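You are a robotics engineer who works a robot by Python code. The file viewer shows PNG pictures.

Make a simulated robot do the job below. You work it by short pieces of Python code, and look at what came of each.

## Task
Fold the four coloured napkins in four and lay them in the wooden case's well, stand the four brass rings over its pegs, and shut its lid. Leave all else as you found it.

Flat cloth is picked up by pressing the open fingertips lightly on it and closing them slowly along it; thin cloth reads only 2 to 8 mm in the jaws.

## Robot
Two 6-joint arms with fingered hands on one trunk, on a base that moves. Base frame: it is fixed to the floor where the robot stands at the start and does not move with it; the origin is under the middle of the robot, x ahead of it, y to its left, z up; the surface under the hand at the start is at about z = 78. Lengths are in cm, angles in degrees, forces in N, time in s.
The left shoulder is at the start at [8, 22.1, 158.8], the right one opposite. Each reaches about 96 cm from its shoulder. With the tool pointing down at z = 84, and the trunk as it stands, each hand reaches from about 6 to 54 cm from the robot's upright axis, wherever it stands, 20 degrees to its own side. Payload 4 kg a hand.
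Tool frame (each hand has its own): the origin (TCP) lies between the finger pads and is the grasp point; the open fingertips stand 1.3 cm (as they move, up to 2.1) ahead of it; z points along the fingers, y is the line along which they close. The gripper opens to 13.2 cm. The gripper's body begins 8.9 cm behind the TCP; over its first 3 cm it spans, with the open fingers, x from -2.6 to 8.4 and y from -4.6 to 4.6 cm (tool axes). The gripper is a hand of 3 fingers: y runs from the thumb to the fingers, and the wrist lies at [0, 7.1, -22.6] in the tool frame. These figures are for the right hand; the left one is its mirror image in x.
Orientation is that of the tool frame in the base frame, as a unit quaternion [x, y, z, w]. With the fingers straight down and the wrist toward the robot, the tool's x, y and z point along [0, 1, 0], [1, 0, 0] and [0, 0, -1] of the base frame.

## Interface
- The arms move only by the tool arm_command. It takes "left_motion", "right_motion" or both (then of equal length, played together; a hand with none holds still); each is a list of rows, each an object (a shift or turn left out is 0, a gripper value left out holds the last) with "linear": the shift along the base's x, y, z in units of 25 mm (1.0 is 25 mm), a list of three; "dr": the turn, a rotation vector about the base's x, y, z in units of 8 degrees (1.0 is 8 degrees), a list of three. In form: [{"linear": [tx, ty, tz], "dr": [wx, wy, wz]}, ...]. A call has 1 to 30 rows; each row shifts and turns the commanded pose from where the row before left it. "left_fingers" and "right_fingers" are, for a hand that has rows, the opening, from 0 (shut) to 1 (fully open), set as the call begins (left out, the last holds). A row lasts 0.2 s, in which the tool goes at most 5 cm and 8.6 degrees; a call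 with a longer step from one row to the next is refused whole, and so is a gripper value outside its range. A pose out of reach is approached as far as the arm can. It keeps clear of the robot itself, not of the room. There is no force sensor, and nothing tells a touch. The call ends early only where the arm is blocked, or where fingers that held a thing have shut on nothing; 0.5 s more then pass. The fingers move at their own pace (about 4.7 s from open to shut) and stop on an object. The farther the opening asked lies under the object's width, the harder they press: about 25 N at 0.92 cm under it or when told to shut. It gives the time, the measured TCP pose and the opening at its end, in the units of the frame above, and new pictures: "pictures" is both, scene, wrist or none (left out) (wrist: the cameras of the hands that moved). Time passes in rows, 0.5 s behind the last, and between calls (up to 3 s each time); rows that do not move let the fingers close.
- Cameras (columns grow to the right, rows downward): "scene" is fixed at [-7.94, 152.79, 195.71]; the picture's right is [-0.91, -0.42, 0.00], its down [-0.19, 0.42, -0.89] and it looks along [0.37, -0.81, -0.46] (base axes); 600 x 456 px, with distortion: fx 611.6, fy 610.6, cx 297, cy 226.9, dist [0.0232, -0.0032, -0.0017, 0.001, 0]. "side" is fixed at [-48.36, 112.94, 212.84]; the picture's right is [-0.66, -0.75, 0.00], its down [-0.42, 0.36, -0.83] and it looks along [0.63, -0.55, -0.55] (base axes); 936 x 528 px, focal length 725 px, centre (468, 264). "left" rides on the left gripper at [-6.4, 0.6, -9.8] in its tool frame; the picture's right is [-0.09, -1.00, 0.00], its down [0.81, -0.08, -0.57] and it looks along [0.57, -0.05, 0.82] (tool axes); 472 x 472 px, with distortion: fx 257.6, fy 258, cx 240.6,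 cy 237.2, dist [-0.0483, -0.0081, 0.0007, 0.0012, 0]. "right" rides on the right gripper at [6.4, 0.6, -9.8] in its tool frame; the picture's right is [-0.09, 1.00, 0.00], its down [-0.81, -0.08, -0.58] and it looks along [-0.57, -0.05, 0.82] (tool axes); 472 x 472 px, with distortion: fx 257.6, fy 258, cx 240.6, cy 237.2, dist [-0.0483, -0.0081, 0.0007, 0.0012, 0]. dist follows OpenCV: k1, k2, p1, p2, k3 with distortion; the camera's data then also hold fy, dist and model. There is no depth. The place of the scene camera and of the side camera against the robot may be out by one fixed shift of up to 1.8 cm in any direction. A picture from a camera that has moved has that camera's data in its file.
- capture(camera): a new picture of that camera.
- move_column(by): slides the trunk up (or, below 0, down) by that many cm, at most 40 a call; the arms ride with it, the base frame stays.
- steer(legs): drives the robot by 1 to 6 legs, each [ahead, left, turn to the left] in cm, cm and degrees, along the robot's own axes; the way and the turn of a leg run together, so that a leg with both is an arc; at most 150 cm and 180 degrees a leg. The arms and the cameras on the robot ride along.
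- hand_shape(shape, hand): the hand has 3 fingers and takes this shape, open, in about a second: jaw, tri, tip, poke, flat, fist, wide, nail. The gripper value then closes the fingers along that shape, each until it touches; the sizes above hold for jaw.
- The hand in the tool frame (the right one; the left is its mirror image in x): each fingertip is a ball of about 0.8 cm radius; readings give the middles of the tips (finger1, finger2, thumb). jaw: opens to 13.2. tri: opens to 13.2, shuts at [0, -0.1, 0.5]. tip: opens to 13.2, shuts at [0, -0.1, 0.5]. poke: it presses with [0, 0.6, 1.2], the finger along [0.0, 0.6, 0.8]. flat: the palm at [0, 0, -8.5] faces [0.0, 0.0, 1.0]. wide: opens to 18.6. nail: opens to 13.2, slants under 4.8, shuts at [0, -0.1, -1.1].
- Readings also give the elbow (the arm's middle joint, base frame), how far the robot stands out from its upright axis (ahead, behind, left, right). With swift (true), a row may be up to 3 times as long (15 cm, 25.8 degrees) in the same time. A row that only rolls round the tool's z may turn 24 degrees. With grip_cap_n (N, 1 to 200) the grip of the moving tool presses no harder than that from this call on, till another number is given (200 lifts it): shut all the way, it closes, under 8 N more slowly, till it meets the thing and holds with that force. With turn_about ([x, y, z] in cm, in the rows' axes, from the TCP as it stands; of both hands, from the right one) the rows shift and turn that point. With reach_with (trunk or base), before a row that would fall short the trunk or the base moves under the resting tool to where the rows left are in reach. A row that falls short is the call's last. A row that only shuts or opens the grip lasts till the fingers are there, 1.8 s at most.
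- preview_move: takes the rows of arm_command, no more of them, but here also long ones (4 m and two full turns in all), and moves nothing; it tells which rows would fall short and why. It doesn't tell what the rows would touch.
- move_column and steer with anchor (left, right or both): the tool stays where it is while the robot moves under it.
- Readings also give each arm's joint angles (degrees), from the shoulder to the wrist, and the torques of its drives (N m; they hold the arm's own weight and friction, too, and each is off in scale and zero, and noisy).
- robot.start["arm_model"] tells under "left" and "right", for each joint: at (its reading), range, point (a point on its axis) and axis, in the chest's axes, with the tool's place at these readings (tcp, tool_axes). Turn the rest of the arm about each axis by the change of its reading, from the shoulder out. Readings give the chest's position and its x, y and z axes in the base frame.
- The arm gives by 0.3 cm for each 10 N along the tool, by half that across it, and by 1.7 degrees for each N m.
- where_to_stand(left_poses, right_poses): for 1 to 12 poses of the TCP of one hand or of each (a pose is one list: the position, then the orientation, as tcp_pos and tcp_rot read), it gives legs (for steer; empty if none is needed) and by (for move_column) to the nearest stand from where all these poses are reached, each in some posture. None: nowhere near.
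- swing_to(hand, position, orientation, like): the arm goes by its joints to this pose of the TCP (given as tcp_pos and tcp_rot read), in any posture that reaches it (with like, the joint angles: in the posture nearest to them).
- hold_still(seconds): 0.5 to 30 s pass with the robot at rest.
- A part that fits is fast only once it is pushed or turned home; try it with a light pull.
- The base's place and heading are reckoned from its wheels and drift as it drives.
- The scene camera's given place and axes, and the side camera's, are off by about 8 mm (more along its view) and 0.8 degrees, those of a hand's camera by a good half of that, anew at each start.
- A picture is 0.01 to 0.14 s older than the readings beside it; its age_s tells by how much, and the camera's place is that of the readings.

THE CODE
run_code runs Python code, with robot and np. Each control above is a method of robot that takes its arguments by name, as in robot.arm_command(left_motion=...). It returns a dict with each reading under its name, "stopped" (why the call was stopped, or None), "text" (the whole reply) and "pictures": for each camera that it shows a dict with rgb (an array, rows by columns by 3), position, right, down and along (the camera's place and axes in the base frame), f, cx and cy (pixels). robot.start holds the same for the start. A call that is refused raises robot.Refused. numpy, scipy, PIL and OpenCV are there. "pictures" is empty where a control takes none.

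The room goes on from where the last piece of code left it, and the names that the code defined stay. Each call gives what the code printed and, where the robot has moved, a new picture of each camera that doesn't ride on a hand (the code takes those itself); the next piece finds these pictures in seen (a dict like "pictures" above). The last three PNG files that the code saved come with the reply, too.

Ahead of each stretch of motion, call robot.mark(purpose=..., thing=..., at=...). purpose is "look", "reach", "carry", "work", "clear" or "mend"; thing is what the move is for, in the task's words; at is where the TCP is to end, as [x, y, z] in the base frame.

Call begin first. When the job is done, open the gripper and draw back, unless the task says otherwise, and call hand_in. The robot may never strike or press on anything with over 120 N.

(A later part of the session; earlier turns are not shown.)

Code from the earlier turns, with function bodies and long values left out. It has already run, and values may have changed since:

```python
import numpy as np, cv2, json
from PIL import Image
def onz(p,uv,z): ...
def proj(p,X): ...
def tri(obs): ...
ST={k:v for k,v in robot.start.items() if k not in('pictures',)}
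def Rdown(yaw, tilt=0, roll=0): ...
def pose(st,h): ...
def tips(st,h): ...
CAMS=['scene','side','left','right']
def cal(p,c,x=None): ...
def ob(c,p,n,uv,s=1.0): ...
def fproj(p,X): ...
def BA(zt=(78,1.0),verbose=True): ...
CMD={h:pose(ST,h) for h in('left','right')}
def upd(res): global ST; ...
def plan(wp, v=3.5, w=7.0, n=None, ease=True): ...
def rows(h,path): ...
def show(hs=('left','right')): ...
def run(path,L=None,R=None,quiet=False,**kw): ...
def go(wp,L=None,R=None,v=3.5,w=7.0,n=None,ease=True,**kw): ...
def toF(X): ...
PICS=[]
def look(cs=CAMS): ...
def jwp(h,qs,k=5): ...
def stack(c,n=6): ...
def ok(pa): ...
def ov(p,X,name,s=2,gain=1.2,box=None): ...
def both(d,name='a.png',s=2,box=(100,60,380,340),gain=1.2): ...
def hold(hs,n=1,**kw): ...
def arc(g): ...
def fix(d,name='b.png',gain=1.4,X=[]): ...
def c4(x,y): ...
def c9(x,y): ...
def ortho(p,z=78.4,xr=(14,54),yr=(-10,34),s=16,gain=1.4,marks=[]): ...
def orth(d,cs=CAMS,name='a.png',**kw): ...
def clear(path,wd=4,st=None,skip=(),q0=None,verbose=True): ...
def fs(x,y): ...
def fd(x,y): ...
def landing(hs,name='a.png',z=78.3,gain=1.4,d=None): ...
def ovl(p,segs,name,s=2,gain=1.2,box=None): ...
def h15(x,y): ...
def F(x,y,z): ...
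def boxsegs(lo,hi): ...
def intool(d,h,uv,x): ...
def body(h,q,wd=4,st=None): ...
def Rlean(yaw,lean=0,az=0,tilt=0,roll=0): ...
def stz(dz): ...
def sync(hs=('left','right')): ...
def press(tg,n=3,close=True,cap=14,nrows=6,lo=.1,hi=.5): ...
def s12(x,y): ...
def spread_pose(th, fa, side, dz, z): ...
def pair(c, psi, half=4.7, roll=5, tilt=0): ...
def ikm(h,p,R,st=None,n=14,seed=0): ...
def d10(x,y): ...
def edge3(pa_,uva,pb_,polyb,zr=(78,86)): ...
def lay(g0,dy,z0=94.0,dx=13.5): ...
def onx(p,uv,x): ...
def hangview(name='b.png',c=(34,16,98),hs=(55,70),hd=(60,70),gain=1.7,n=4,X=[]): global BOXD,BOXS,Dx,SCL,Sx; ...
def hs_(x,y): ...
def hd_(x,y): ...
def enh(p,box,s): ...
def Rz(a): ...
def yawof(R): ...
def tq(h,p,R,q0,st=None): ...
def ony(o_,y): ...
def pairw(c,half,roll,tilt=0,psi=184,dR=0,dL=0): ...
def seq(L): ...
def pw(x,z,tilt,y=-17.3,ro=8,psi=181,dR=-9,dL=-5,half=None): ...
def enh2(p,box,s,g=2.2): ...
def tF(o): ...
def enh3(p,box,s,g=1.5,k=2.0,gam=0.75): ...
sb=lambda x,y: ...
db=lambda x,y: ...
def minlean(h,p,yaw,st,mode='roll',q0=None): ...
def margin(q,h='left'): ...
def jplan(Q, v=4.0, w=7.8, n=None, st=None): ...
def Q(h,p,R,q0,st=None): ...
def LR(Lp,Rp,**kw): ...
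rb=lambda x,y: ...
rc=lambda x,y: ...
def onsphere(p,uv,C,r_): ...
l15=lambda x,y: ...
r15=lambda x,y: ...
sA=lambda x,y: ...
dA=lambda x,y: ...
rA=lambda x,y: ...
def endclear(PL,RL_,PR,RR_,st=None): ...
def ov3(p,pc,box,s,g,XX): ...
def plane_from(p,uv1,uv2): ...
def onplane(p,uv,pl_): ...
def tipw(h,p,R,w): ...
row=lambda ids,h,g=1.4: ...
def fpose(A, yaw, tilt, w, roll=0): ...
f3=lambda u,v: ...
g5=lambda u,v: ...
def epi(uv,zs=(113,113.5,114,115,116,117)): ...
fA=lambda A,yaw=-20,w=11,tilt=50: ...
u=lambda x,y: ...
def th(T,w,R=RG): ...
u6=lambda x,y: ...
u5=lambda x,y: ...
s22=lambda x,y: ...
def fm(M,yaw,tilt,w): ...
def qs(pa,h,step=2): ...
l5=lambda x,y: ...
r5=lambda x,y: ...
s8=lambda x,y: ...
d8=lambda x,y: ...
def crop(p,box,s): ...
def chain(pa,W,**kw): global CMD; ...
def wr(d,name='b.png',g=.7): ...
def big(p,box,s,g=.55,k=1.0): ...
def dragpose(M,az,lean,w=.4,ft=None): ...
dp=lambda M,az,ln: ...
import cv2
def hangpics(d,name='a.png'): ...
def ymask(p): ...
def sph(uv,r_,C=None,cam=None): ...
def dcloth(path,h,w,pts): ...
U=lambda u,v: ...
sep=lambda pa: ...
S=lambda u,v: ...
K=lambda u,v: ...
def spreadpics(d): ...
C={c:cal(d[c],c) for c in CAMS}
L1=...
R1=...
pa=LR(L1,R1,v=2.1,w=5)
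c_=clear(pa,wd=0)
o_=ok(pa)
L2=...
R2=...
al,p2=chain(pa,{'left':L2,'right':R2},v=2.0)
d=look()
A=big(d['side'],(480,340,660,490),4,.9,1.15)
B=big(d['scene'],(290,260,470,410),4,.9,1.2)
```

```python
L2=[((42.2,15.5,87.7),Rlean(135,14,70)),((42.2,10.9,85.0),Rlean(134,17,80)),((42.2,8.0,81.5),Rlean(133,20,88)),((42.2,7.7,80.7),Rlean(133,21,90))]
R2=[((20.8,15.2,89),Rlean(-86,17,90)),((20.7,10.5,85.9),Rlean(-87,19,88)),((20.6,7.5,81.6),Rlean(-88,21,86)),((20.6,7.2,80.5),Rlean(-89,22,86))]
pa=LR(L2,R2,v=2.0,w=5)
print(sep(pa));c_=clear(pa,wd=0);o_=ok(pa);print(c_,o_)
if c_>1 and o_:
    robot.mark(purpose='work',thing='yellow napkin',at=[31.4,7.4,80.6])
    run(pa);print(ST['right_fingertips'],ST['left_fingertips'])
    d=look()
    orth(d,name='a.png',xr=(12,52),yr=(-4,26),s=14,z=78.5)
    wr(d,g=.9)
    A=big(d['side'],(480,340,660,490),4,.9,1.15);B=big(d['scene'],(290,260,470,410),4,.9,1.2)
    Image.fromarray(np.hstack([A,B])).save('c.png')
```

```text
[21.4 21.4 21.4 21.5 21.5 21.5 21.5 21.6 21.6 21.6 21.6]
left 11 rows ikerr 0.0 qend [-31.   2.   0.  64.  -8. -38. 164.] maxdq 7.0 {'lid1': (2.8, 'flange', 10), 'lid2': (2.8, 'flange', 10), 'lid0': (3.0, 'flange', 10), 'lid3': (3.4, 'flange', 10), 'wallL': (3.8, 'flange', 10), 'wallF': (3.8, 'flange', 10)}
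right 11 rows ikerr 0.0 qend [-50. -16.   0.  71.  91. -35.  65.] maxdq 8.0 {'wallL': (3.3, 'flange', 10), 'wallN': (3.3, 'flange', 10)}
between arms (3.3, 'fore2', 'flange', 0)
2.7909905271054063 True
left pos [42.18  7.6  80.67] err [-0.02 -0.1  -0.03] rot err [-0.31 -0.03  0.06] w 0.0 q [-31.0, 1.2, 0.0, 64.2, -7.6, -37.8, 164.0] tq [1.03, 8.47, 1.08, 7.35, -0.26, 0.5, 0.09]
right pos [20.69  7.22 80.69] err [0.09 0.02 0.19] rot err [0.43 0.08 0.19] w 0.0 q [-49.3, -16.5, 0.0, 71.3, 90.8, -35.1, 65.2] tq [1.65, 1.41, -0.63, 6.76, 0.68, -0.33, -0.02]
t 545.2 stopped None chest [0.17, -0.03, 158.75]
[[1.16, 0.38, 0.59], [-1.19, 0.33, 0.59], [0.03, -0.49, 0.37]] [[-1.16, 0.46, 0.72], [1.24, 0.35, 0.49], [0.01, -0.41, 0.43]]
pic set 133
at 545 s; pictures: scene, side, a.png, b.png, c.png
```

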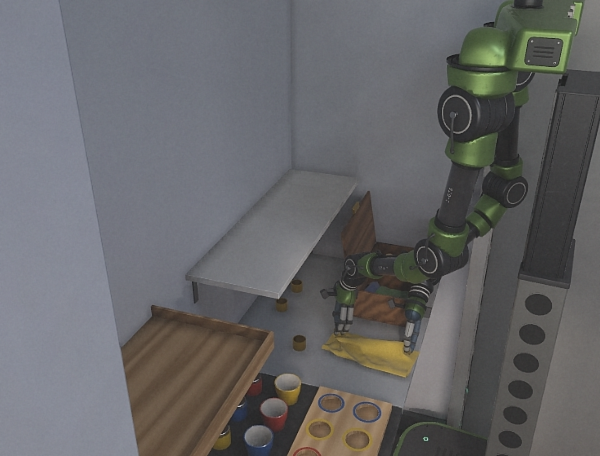

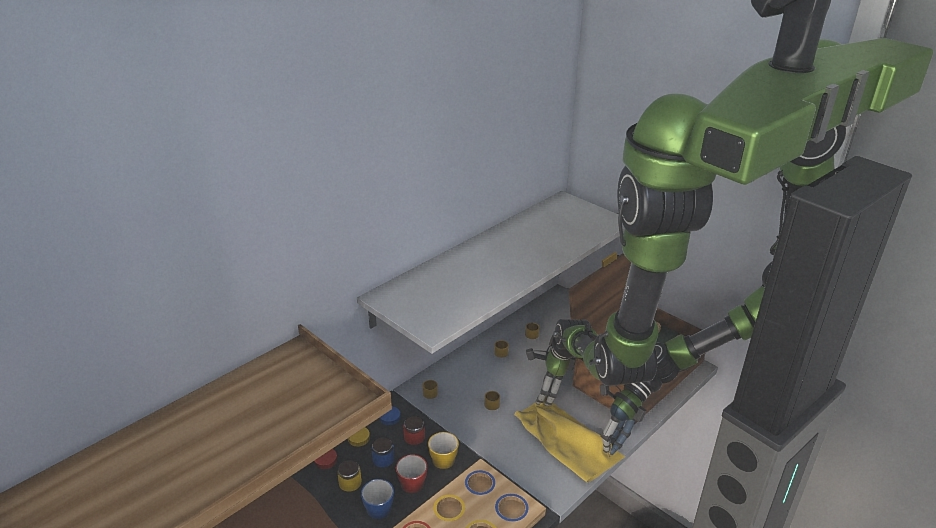

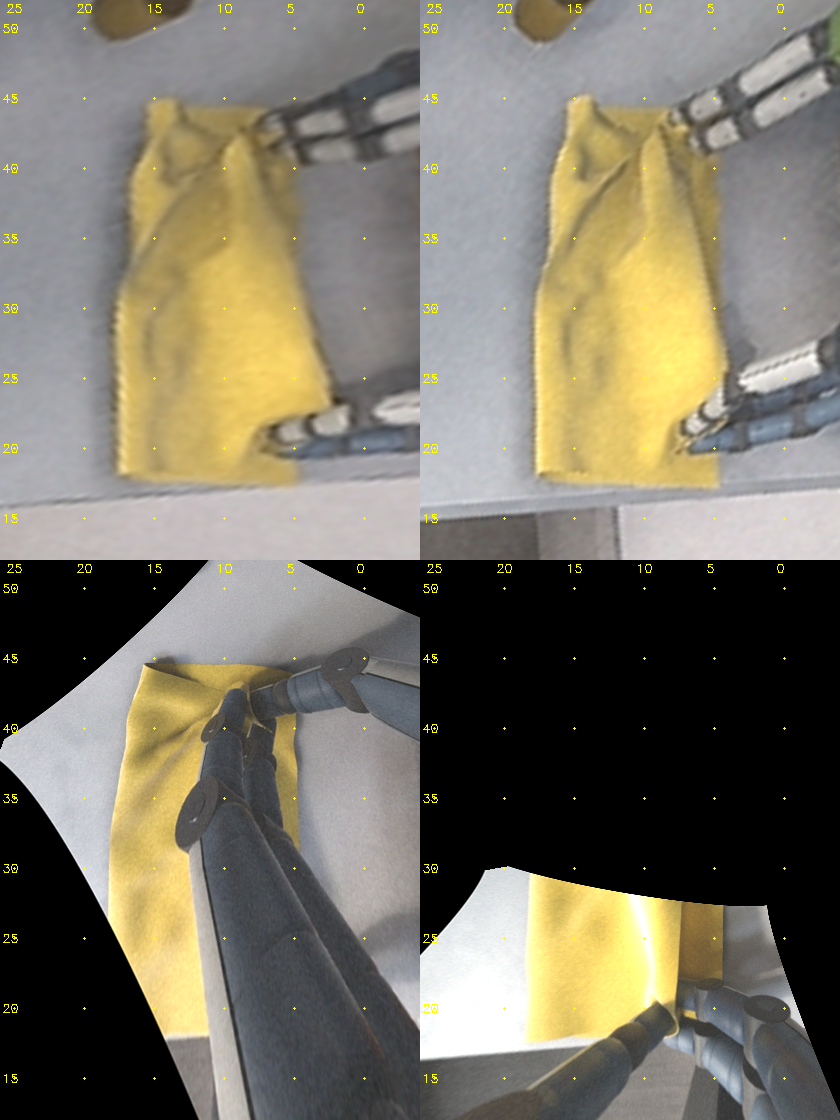

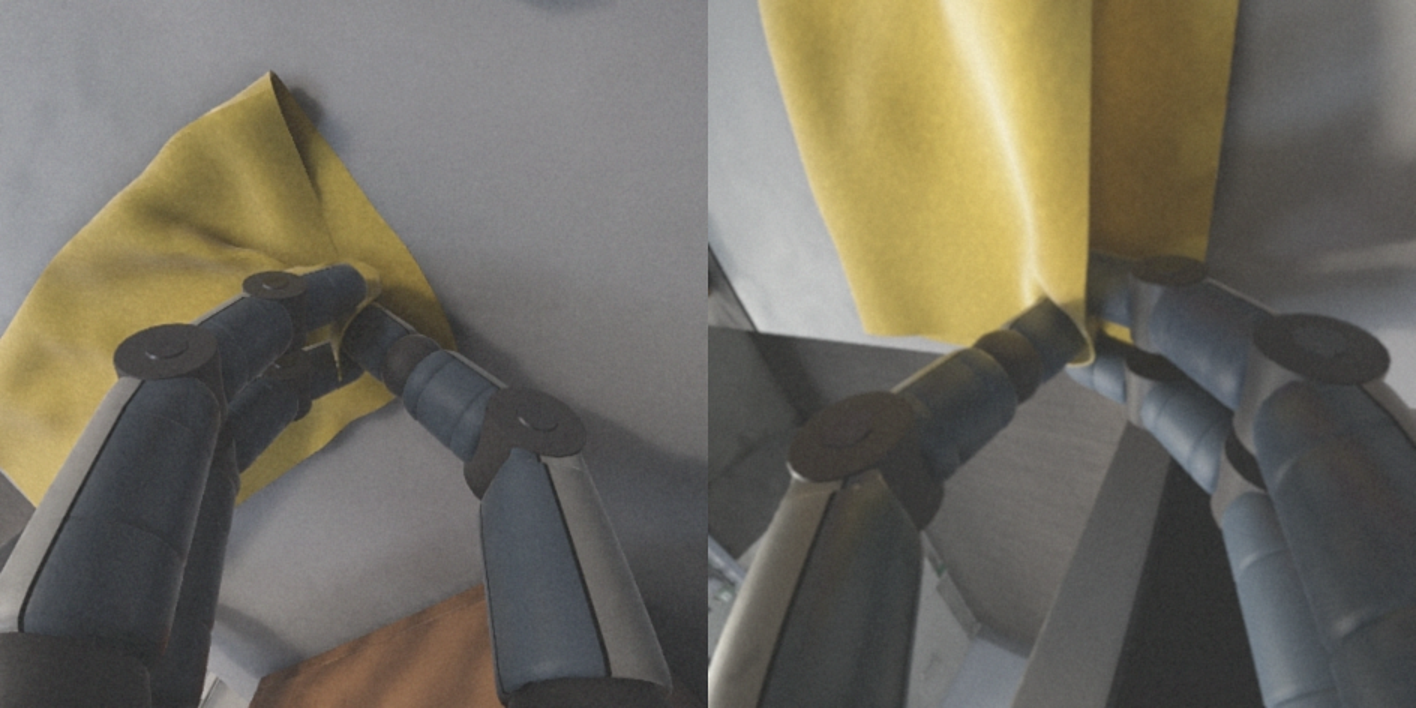

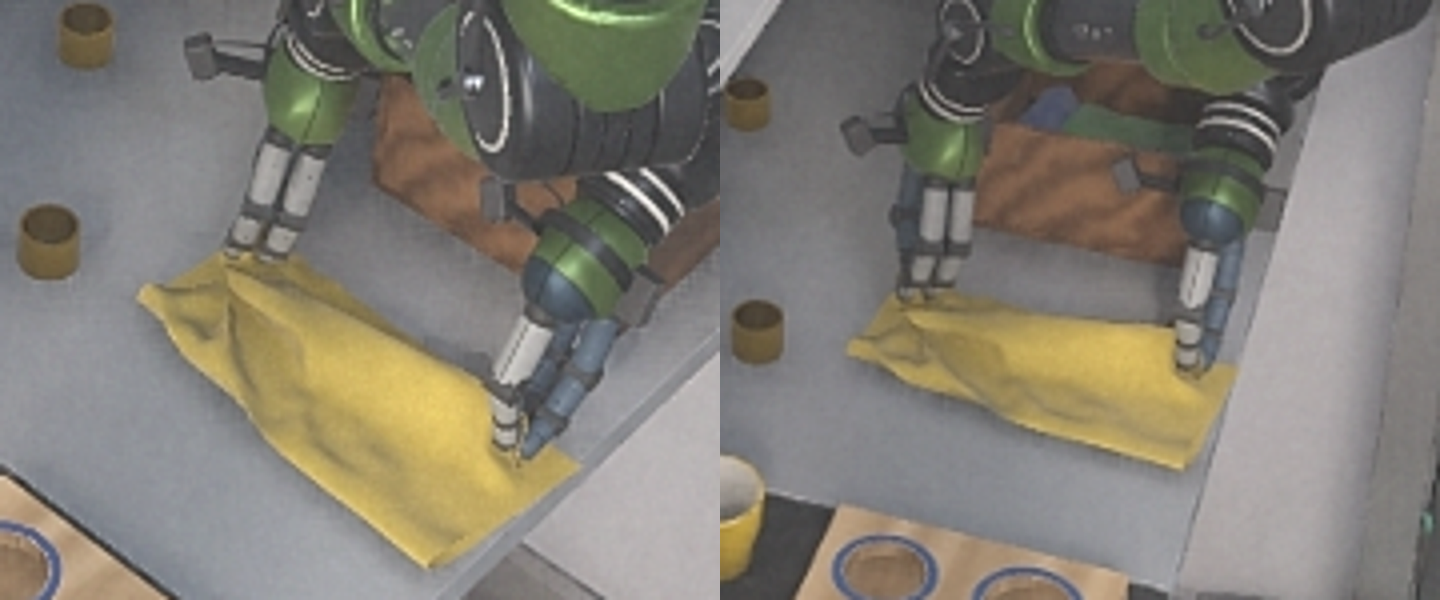

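```python
L3=[((42.3,7.9,81.0),Rlean(133,17,88)),((42.5,7.6,81.1),Rlean(132,13,80))]
R3=[((20.5,7.0,80.6),Rlean(-89,16,80)),((20.4,6.7,80.7),Rlean(-89,10,70))]
pa=LR(L3,R3,n=5,ease=False)
L4=[((43.9,4.8,81.0),Rlean(126,9,40))];R4=[((20.3,4.0,80.7),Rlean(-89,4,20))]
al,p2=chain(pa,{'left':L4,'right':R4},n=4)
c_=clear(al,wd=2.3);o_=ok(al);print(c_,o_)
if c_>1 and o_:
    robot.mark(purpose='clear',thing='yellow napkin',at=[32,4.4,80.8])
    run(al,L=2.3,R=2.3)
    d=look()
    orth(d,name='a.png',xr=(12,52),yr=(-4,26),s=14,z=78.5)
    wr(d,g=.9)
    A=big(d['side'],(480,340,660,490),4,.9,1.15);B=big(d['scene'],(290,260,470,410),4,.9,1.2)
    Image.fromarray(np.hstack([A,B])).save('c.png')
```

```text
left 9 rows ikerr 0.0 qend [-25.  -2.   0.  67.  25. -29. 130.] maxdq 7.0 {'lid0': (3.6, 'flange', 0), 'lid1': (3.2, 'flange', 8), 'lid2': (3.2, 'flange', 8), 'lid3': (3.6, 'flange', 8)}
right 9 rows ikerr 0.0 qend [-59. -17.   0.  80.  37. -31. 120.] maxdq 8.0 {'wallL': (4.0, 'flange', 0), 'wallN': (4.0, 'flange', 0)}
between arms (8.8, 'fore2', 'flange', 4)
3.238144055030687 True
left pos [43.91  4.73 80.96] err [ 0.01 -0.07 -0.04] rot err [0.04 0.1  0.  ] w 2.38 q [-25.6, -1.7, 0.0, 66.9, 24.3, -28.7, 130.7] tq [0.14, 7.72, 0.43, 7.24, 0.02, 0.42, 0.14]
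right pos [20.33  3.92 80.8 ] err [ 0.03 -0.08  0.1 ] rot err [0.27 0.22 0.04] w 2.38 q [-59.1, -17.4, 0.0, 80.8, 37.5, -30.7, 119.6] tq [0.58, 1.58, -0.39, 7.81, 0.27, 0.4, -0.02]
t 547.4 stopped None chest [0.17, -0.01, 158.75]
pic set 134
at 547 s; pictures: scene, side, a.png, b.png, c.png
```

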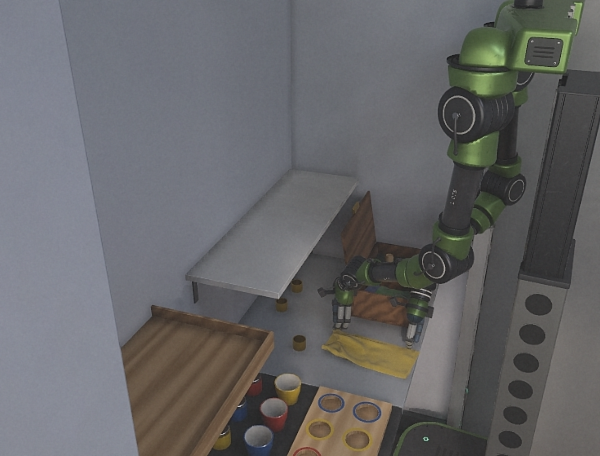

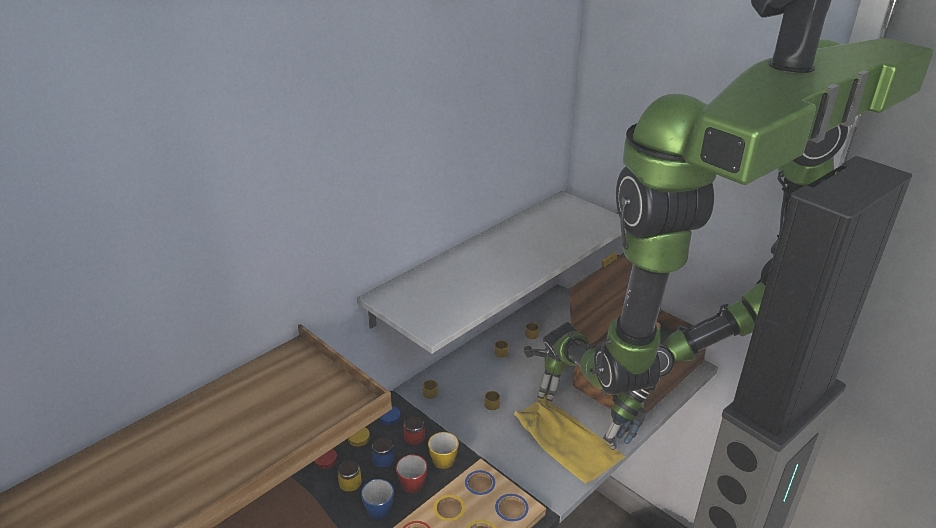

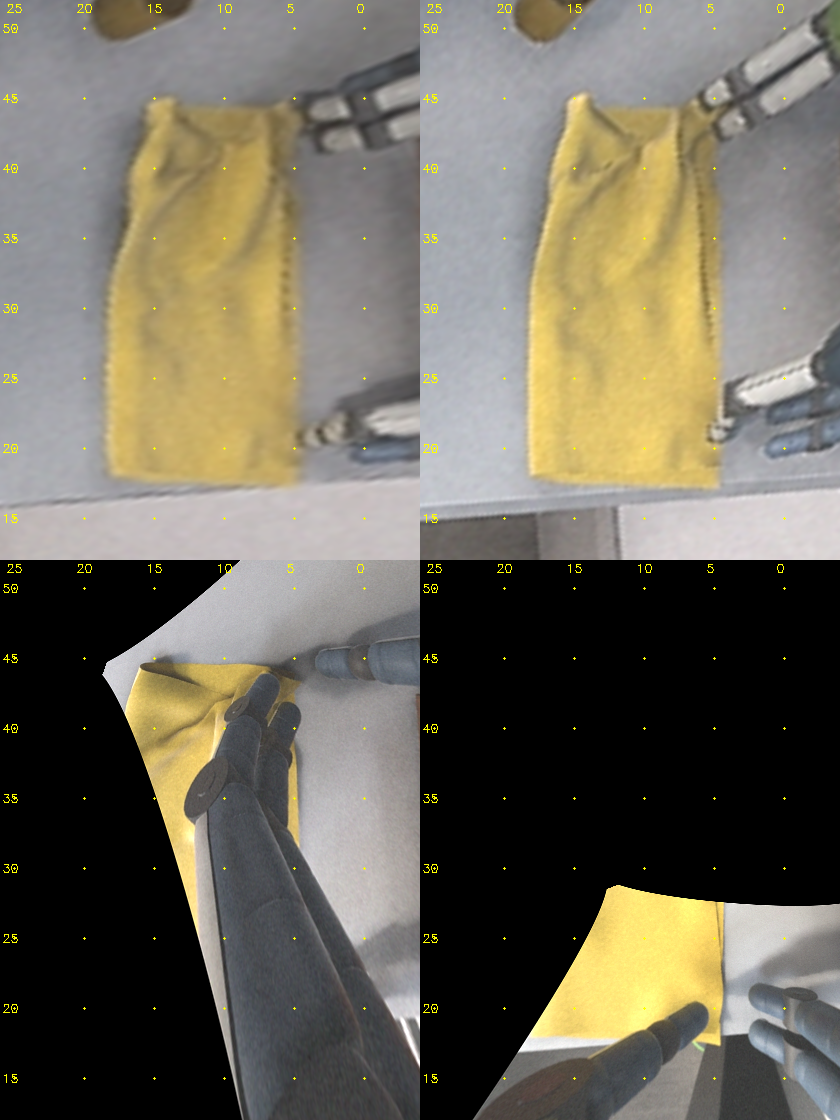

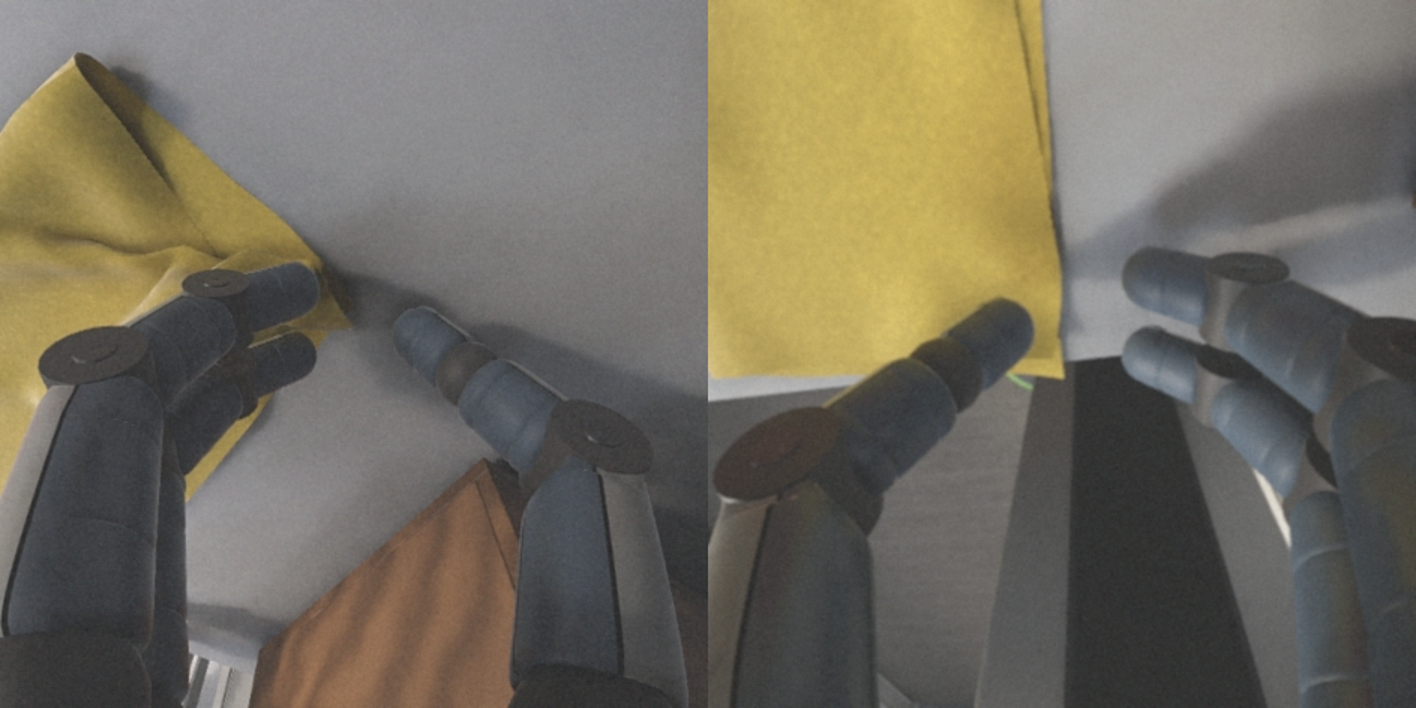

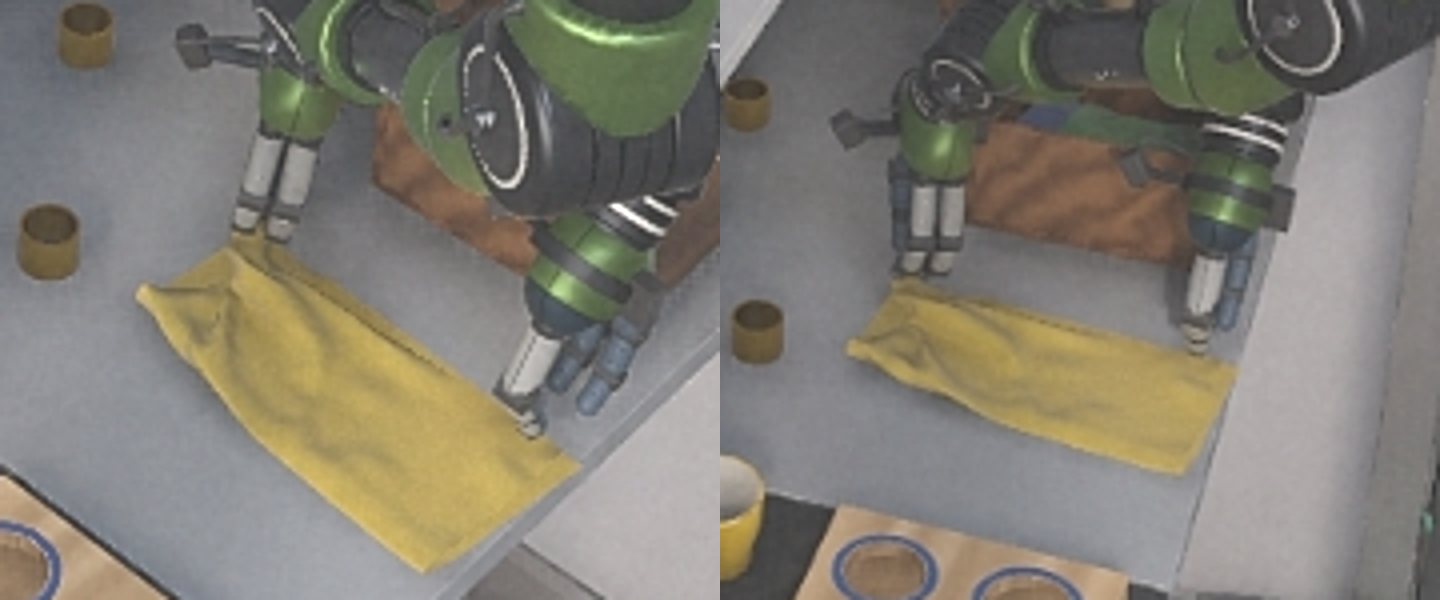

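```python
pl=stack('left',10);ps=stack('side',8);pc=stack('scene',8)
Cl=cal(pl,'left');Cs=cal(ps,'side');Cc=cal(pc,'scene')
def sharp(a,s=8,k=1.2):
    a=a.astype(float);b=cv2.GaussianBlur(a,(0,0),s);return np.clip(a+k*(a-b),0,255).astype(np.uint8)
Image.fromarray(sharp(big(pl,(0,20,260,290),5,1,1.35),12,1.5)).save('d.png')
Image.fromarray(sharp(np.hstack([big(ps,(508,392,578,452),10,1,1.2),big(pc,(315,320,385,380),10,1,1.3)]),14,1.2)).save('b.png')
```

```text
at 547 s; pictures: d.png, b.png
```

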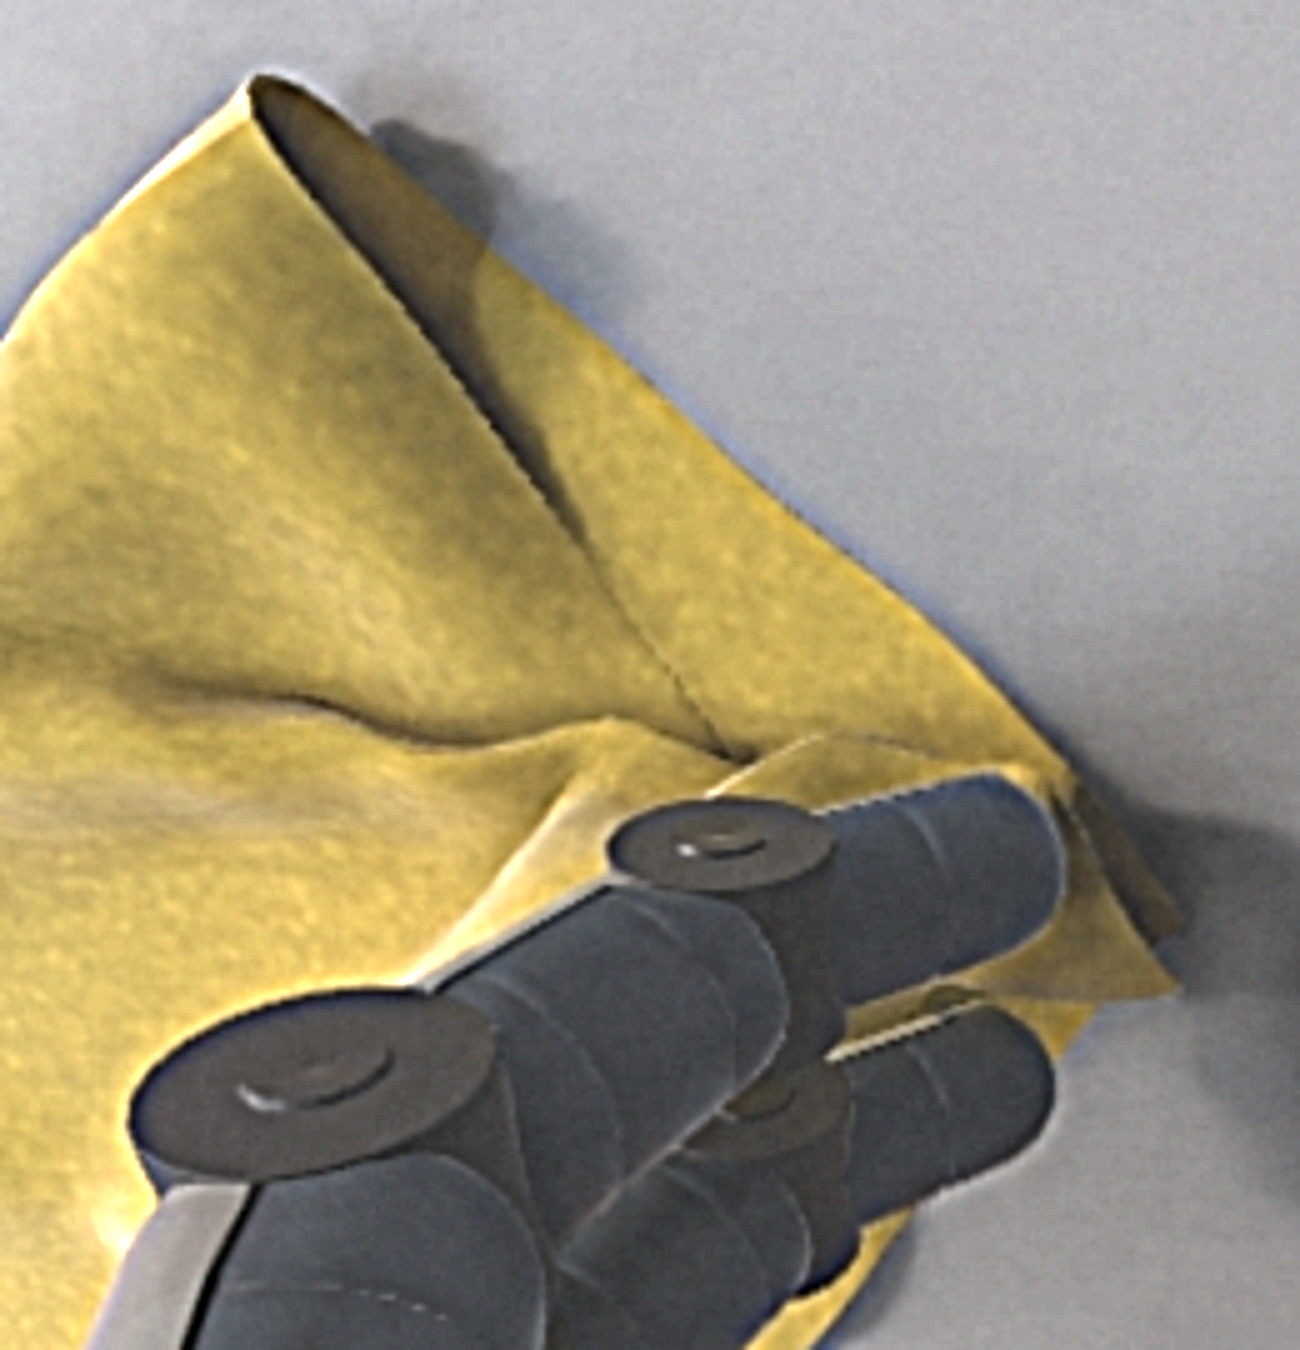

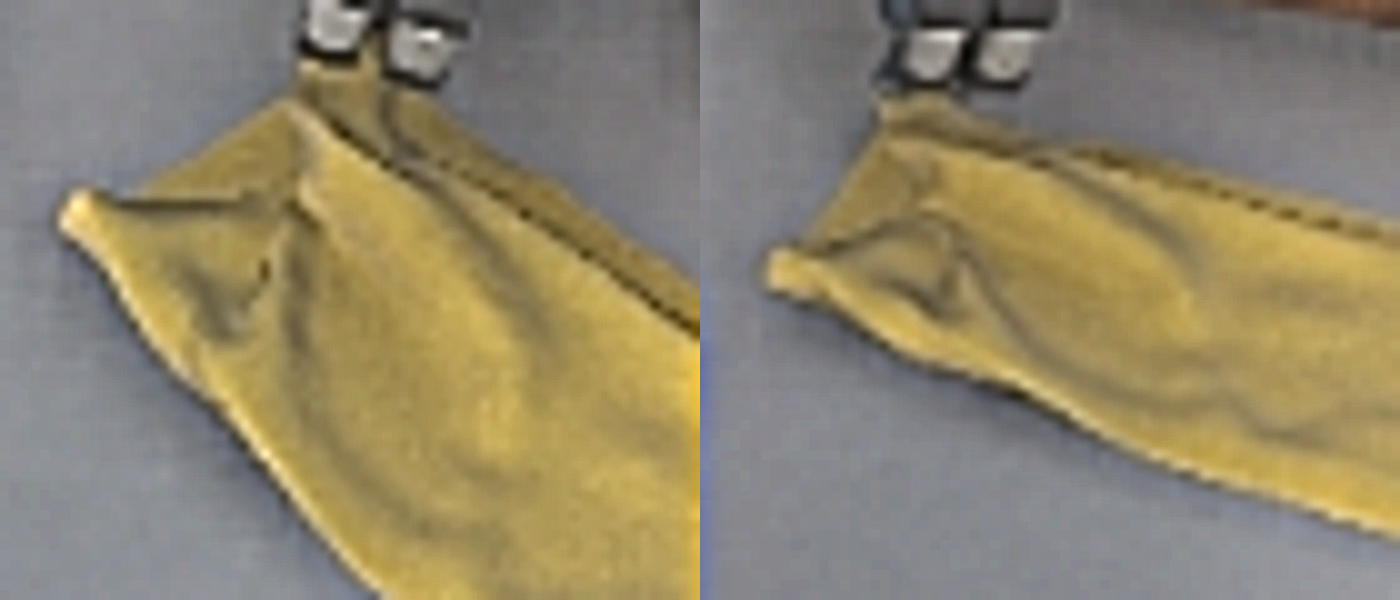

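```python
RS=Rdown(88,-0.6)
Tth=np.array([42.1,6.2,0.]);yv=RS[:,1]*[1,1,0]
sp=lambda w,z:(Tth+yv*(w/2+.85)+[0,0,z],RS)
Lp=[((43.6,5.8,82.8),Rlean(118,7,40)),(sp(5.4,82.6)[0],Rlean(93,1,40)),sp(5.4,79.35)]
pa=plan({'left':Lp},v=1.8,w=7)
c_=clear(pa,wd=5.4);o_=ok(pa);print(c_,o_,tipw('left',*Lp[-1],5.4))
if c_>1 and o_:
    robot.mark(purpose='work',thing='yellow napkin',at=[42.3,11.5,79.35])
    run(pa,L=5.4)
    p,R=pose(ST,'left');print('tips',np.array(ST['left_fingertips'])@R.T+p)
    d=look();pl=d['left']
    Image.fromarray(big(pl,(0,60,472,360),3,1,1.3)).save('c.png')
```

```text
left 9 rows ikerr 0.0 qend [ -8.   5.   0.  56.  46. -65.  74.] maxdq 11.0 {'lid1': (3.6, 'flange', 0), 'lid2': (3.6, 'flange', 0), 'lid3': (3.8, 'flange', 0), 'lid0': (3.8, 'tb', 0), 'shelf': (3.8, 'wrist', 5)}
between arms (9.7, 'fore2', 'flange', 0)
3.753579222989237 True [[41.1 13.3 78.8]
 [43.5 13.2 78.8]
 [42.1  6.2 79. ]]
left pos [42.28  9.65 79.54] err [ 0.06 -0.1   0.19] rot err [-0.2  -0.01  0.05] w 5.44 q [-8.3, 4.2, 0.0, 57.3, 45.9, -64.9, 74.8] tq [0.32, 6.96, 0.89, 4.72, 0.07, 0.15, 0.17]
t 549.7 stopped None chest [0.11, -0.01, 158.76]
tips [[43.58 12.98 79.  ]
 [41.23 13.22 79.04]
 [42.21  6.   79.13]]
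pic set 135
at 550 s; pictures: scene, side, c.png
```

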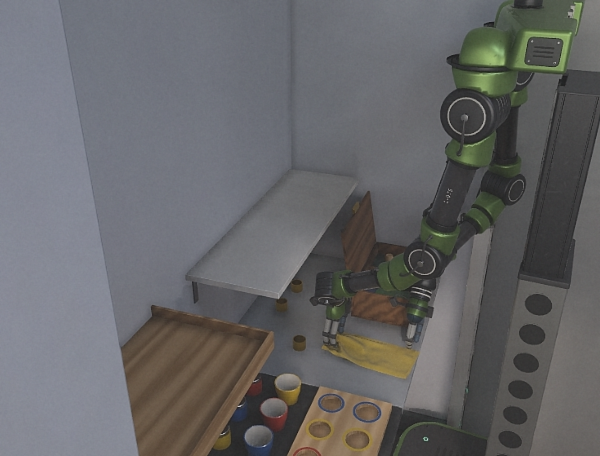

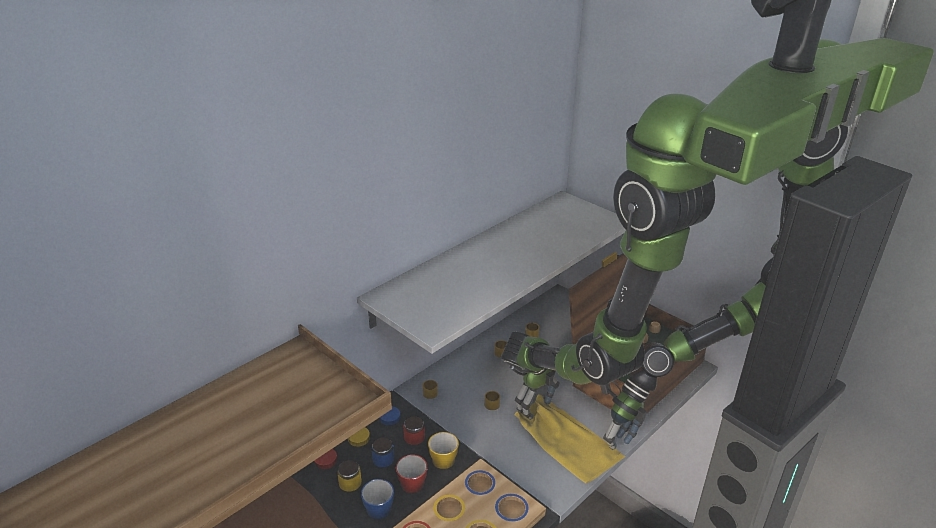

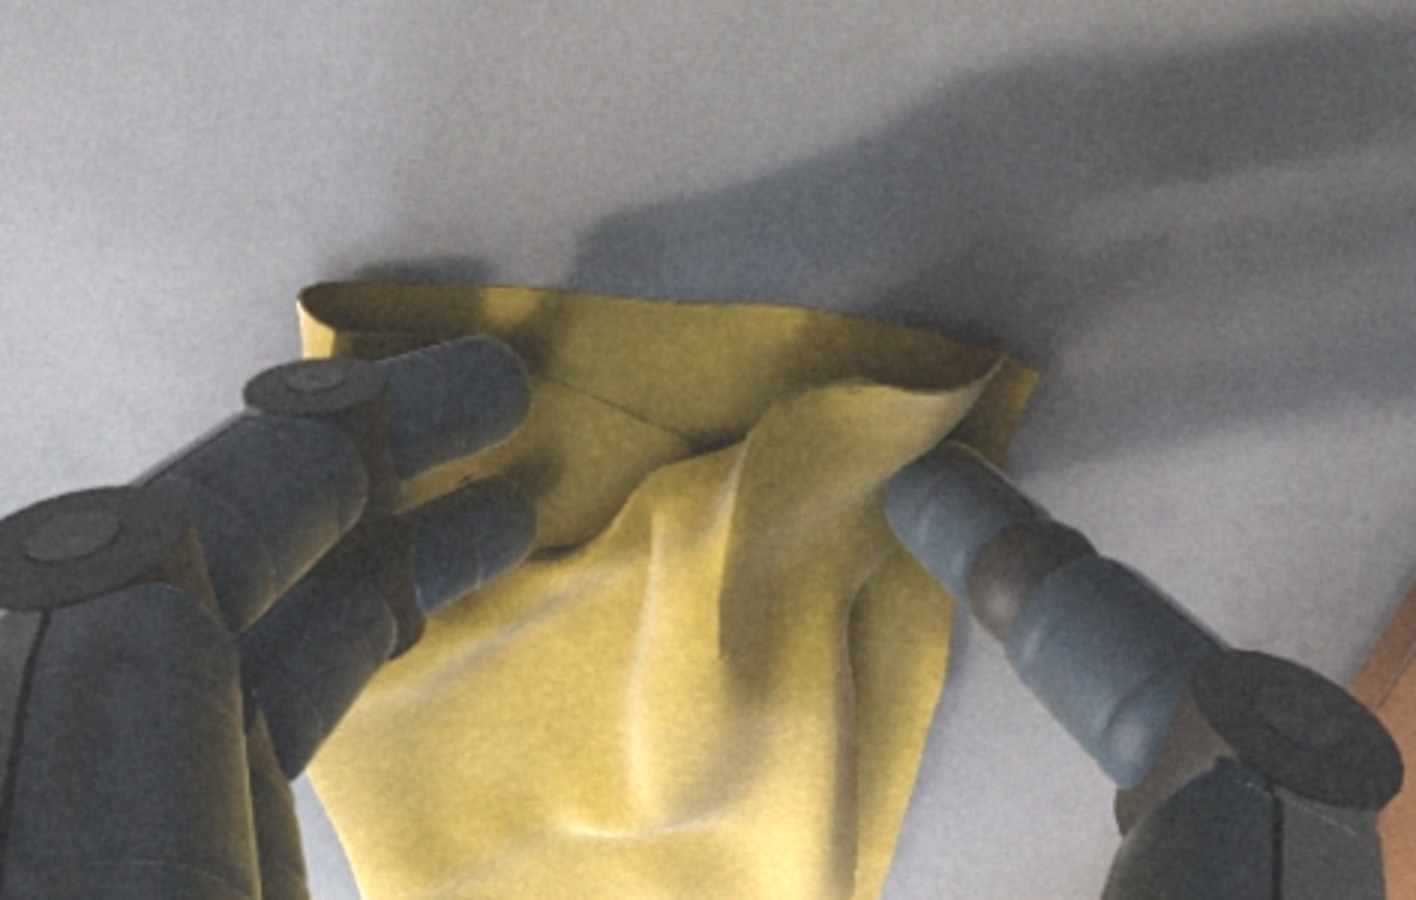

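```python
ws=np.minimum(9.3,5.4+.56*np.arange(1,8))
path=[]
for i,w in enumerate(ws):
    R=Rdown(88-3*(i+1)/7,-0.6);path.append((Tth+R[:,1]*[1,1,0]*(w/2+.85)+[0,0,79.33],R))
run({'left':path},L=9.3)
p,R=pose(ST,'left');print('tips',np.array(ST['left_fingertips'])@R.T+p)
d=look();pl=d['left']
Image.fromarray(big(pl,(0,60,472,360),3,1,1.3)).save('d.png')
orth(d,name='a.png',xr=(12,52),yr=(-4,26),s=14,z=78.5)
```

```text
left pos [42.62 11.69 79.48] err [0.04 0.01 0.15] rot err [ 0.47 -0.28  0.19] w 9.14 q [-5.4, 5.0, 0.0, 56.5, 44.0, -68.1, 70.9] tq [-0.3, 7.18, 0.45, 4.9, 0.42, -0.03, 0.16]
t 551.6 stopped None chest [0.09, 0.01, 158.74]
tips [[44.3  17.03 78.95]
 [41.92 17.16 78.94]
 [42.12  6.06 79.12]]
pic set 136
at 552 s; pictures: scene, side, d.png, a.png
```

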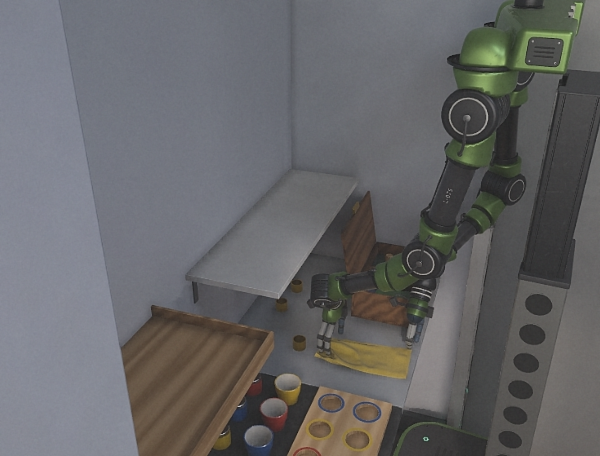

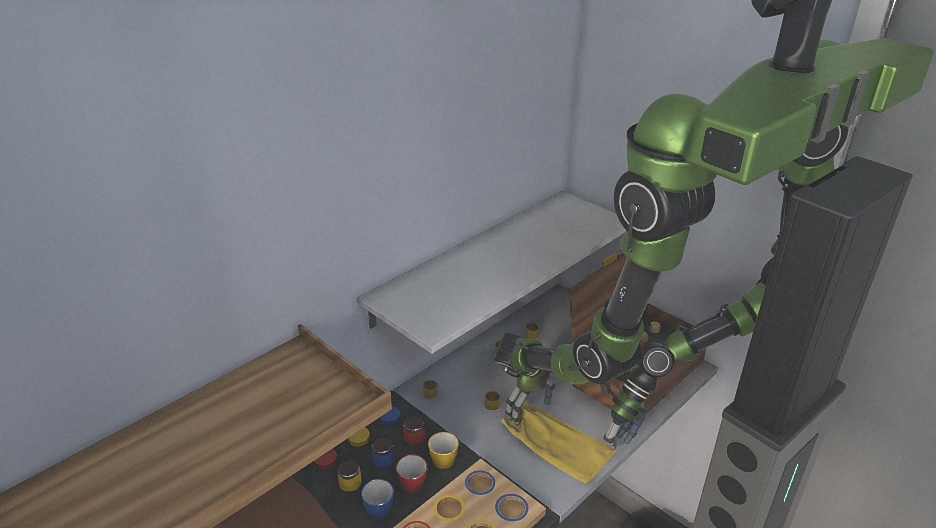

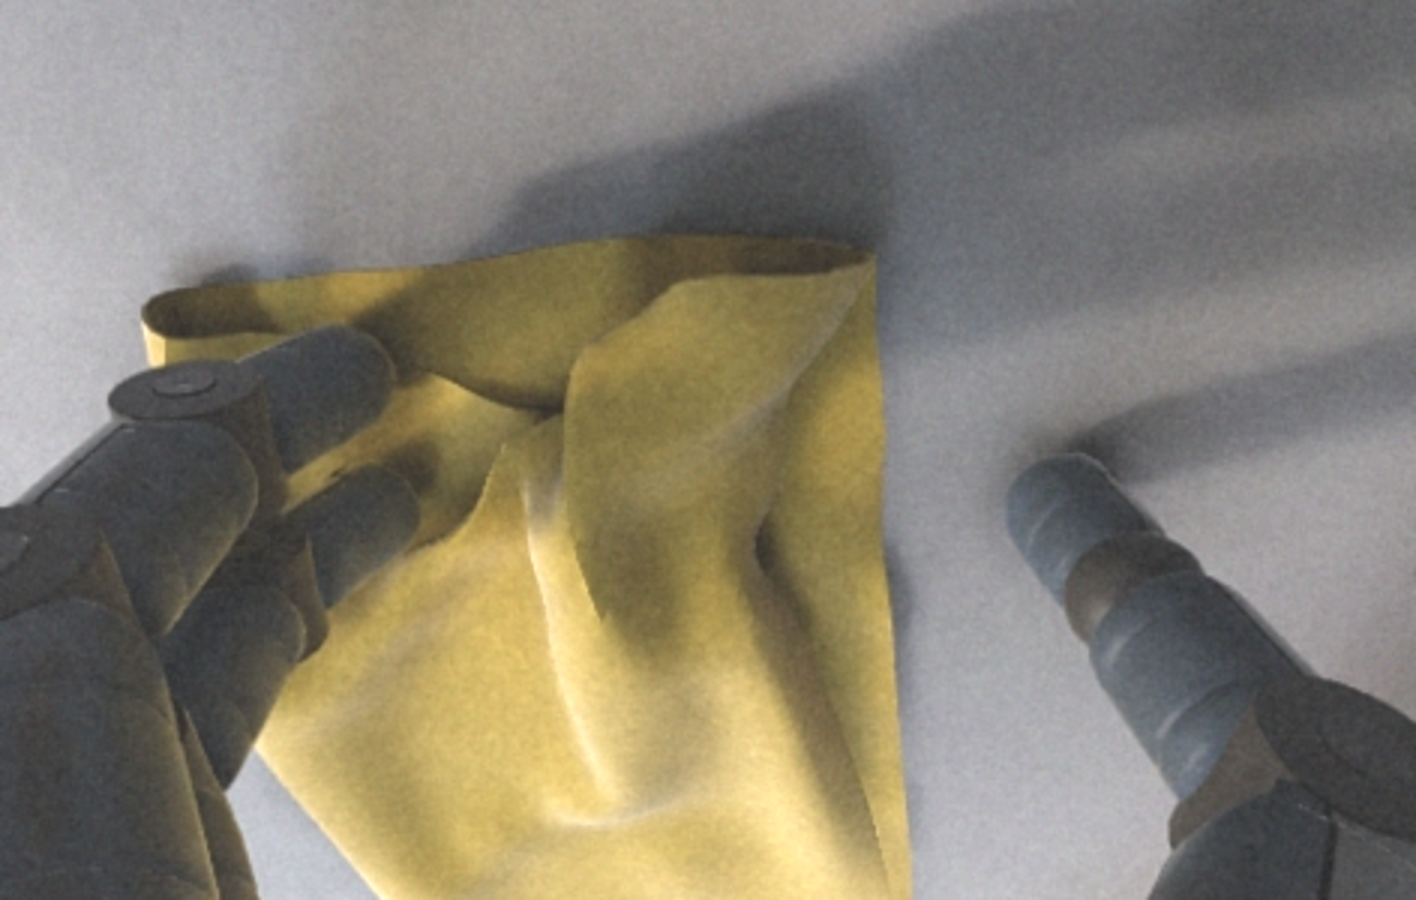

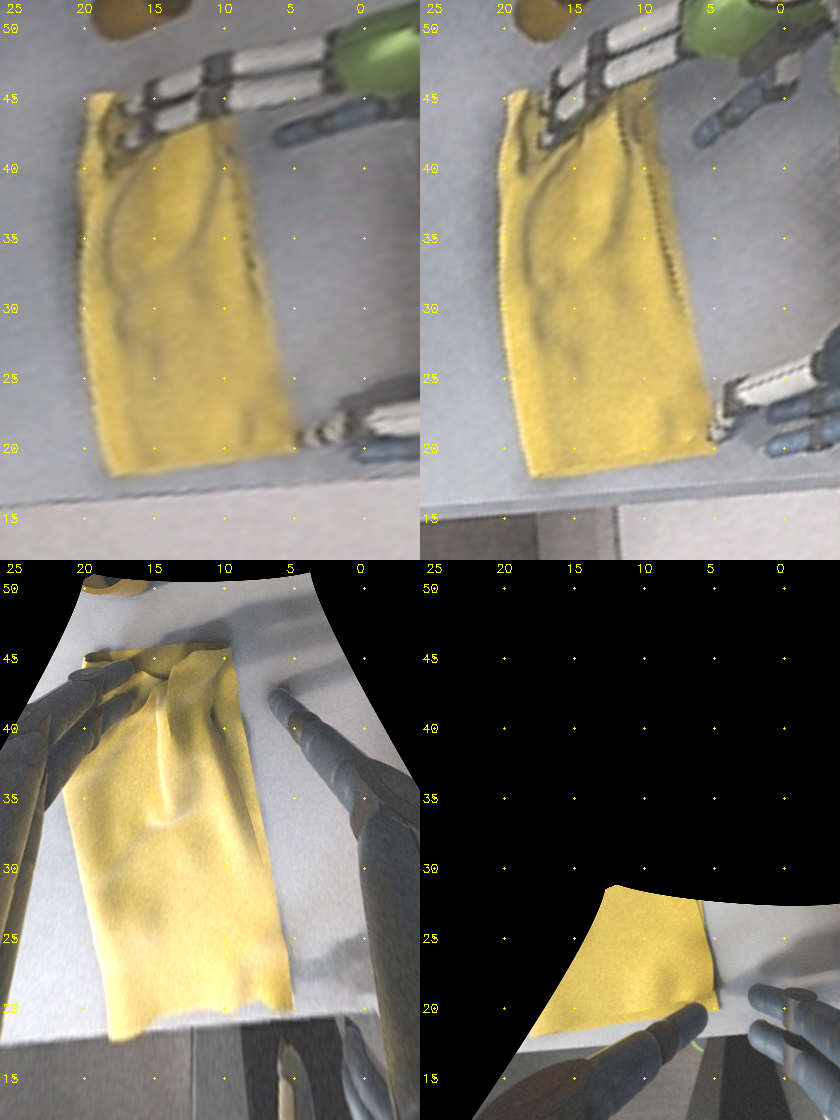

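```python
Cl=cal(PICS[136]['left'],'left');U=lambda u,v:(u/3-.5,60+v/3-.5)
for uv,z in [((875,255),78.3),((872,262),79),((800,380),79),((690,283),79.8),((580,350),80),((560,408),78.5),((145,310),79)]: print(uv,onz(Cl,U(*uv),z))
Tth=np.array([43.7,11.2,0.])
def sp(w,z,yaw=97,tilt=2.2):
    R=Rdown(yaw,tilt);p=np.array([Tth[0],Tth[1],z])-R@np.array([0,-(w/2+.85),.41]);return (p,R)
Lp=[(CMD['left'][0]+[0,.3,2.3],Rdown(88,0)),(sp(4.4,81.3)[0]+[0,-.3,0],Rdown(95,2)),sp(4.4,78.75)]
pa=plan({'left':Lp},n=11)
for (p,R),w in zip(pa['left'],np.maximum(4.4,9.2-.56*np.arange(1,20))): print(tipw('left',p,R,w).tolist())
print(clear(pa,wd=5),ok(pa))
```

```text
(875, 255) [45.84  9.52 78.3 ]
(872, 262) [45.94  9.68 79.  ]
(800, 380) [44.28 10.51 79.  ]
(690, 283) [45.88 12.01 79.8 ]
(580, 350) [45.1  13.38 80.  ]
(560, 408) [43.58 14.06 78.5 ]
(145, 310) [45.32 19.56 79.  ]
[[41.8, 16.9, 79.2], [44.2, 16.7, 79.2], [42.2, 6.5, 79.4]]
[[41.7, 16.7, 80.2], [44.1, 16.6, 80.2], [42.3, 6.9, 80.3]]
[[41.6, 16.6, 81.0], [44.0, 16.5, 81.0], [42.4, 7.3, 81.1]]
[[41.5, 16.5, 81.2], [43.9, 16.5, 81.2], [42.6, 7.8, 81.3]]
[[41.6, 16.8, 81.3], [44.0, 16.8, 81.3], [42.9, 8.7, 81.3]]
[[41.8, 17.1, 81.4], [44.2, 17.2, 81.4], [43.3, 9.6, 81.3]]
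[[41.8, 17.2, 81.4], [44.2, 17.4, 81.4], [43.6, 10.4, 81.3]]
[[41.8, 17.1, 81.2], [44.2, 17.3, 81.2], [43.6, 10.8, 81.1]]
[[41.8, 17.1, 80.3], [44.2, 17.3, 80.3], [43.7, 11.1, 80.2]]
[[41.8, 17.1, 79.4], [44.2, 17.4, 79.4], [43.7, 11.2, 79.2]]
[[41.8, 17.1, 78.9], [44.1, 17.4, 78.9], [43.7, 11.2, 78.8]]
left 11 rows ikerr 0.0 qend [ -3.   4.   0.  58.  43. -62.  79.] maxdq 3.0 {'shelf': (3.0, 'wrist', 6)}
between arms (12.3, 'flange', 'cam', 0)
3.0405302919919164 True
at 552 s; pictures: scene, side
```

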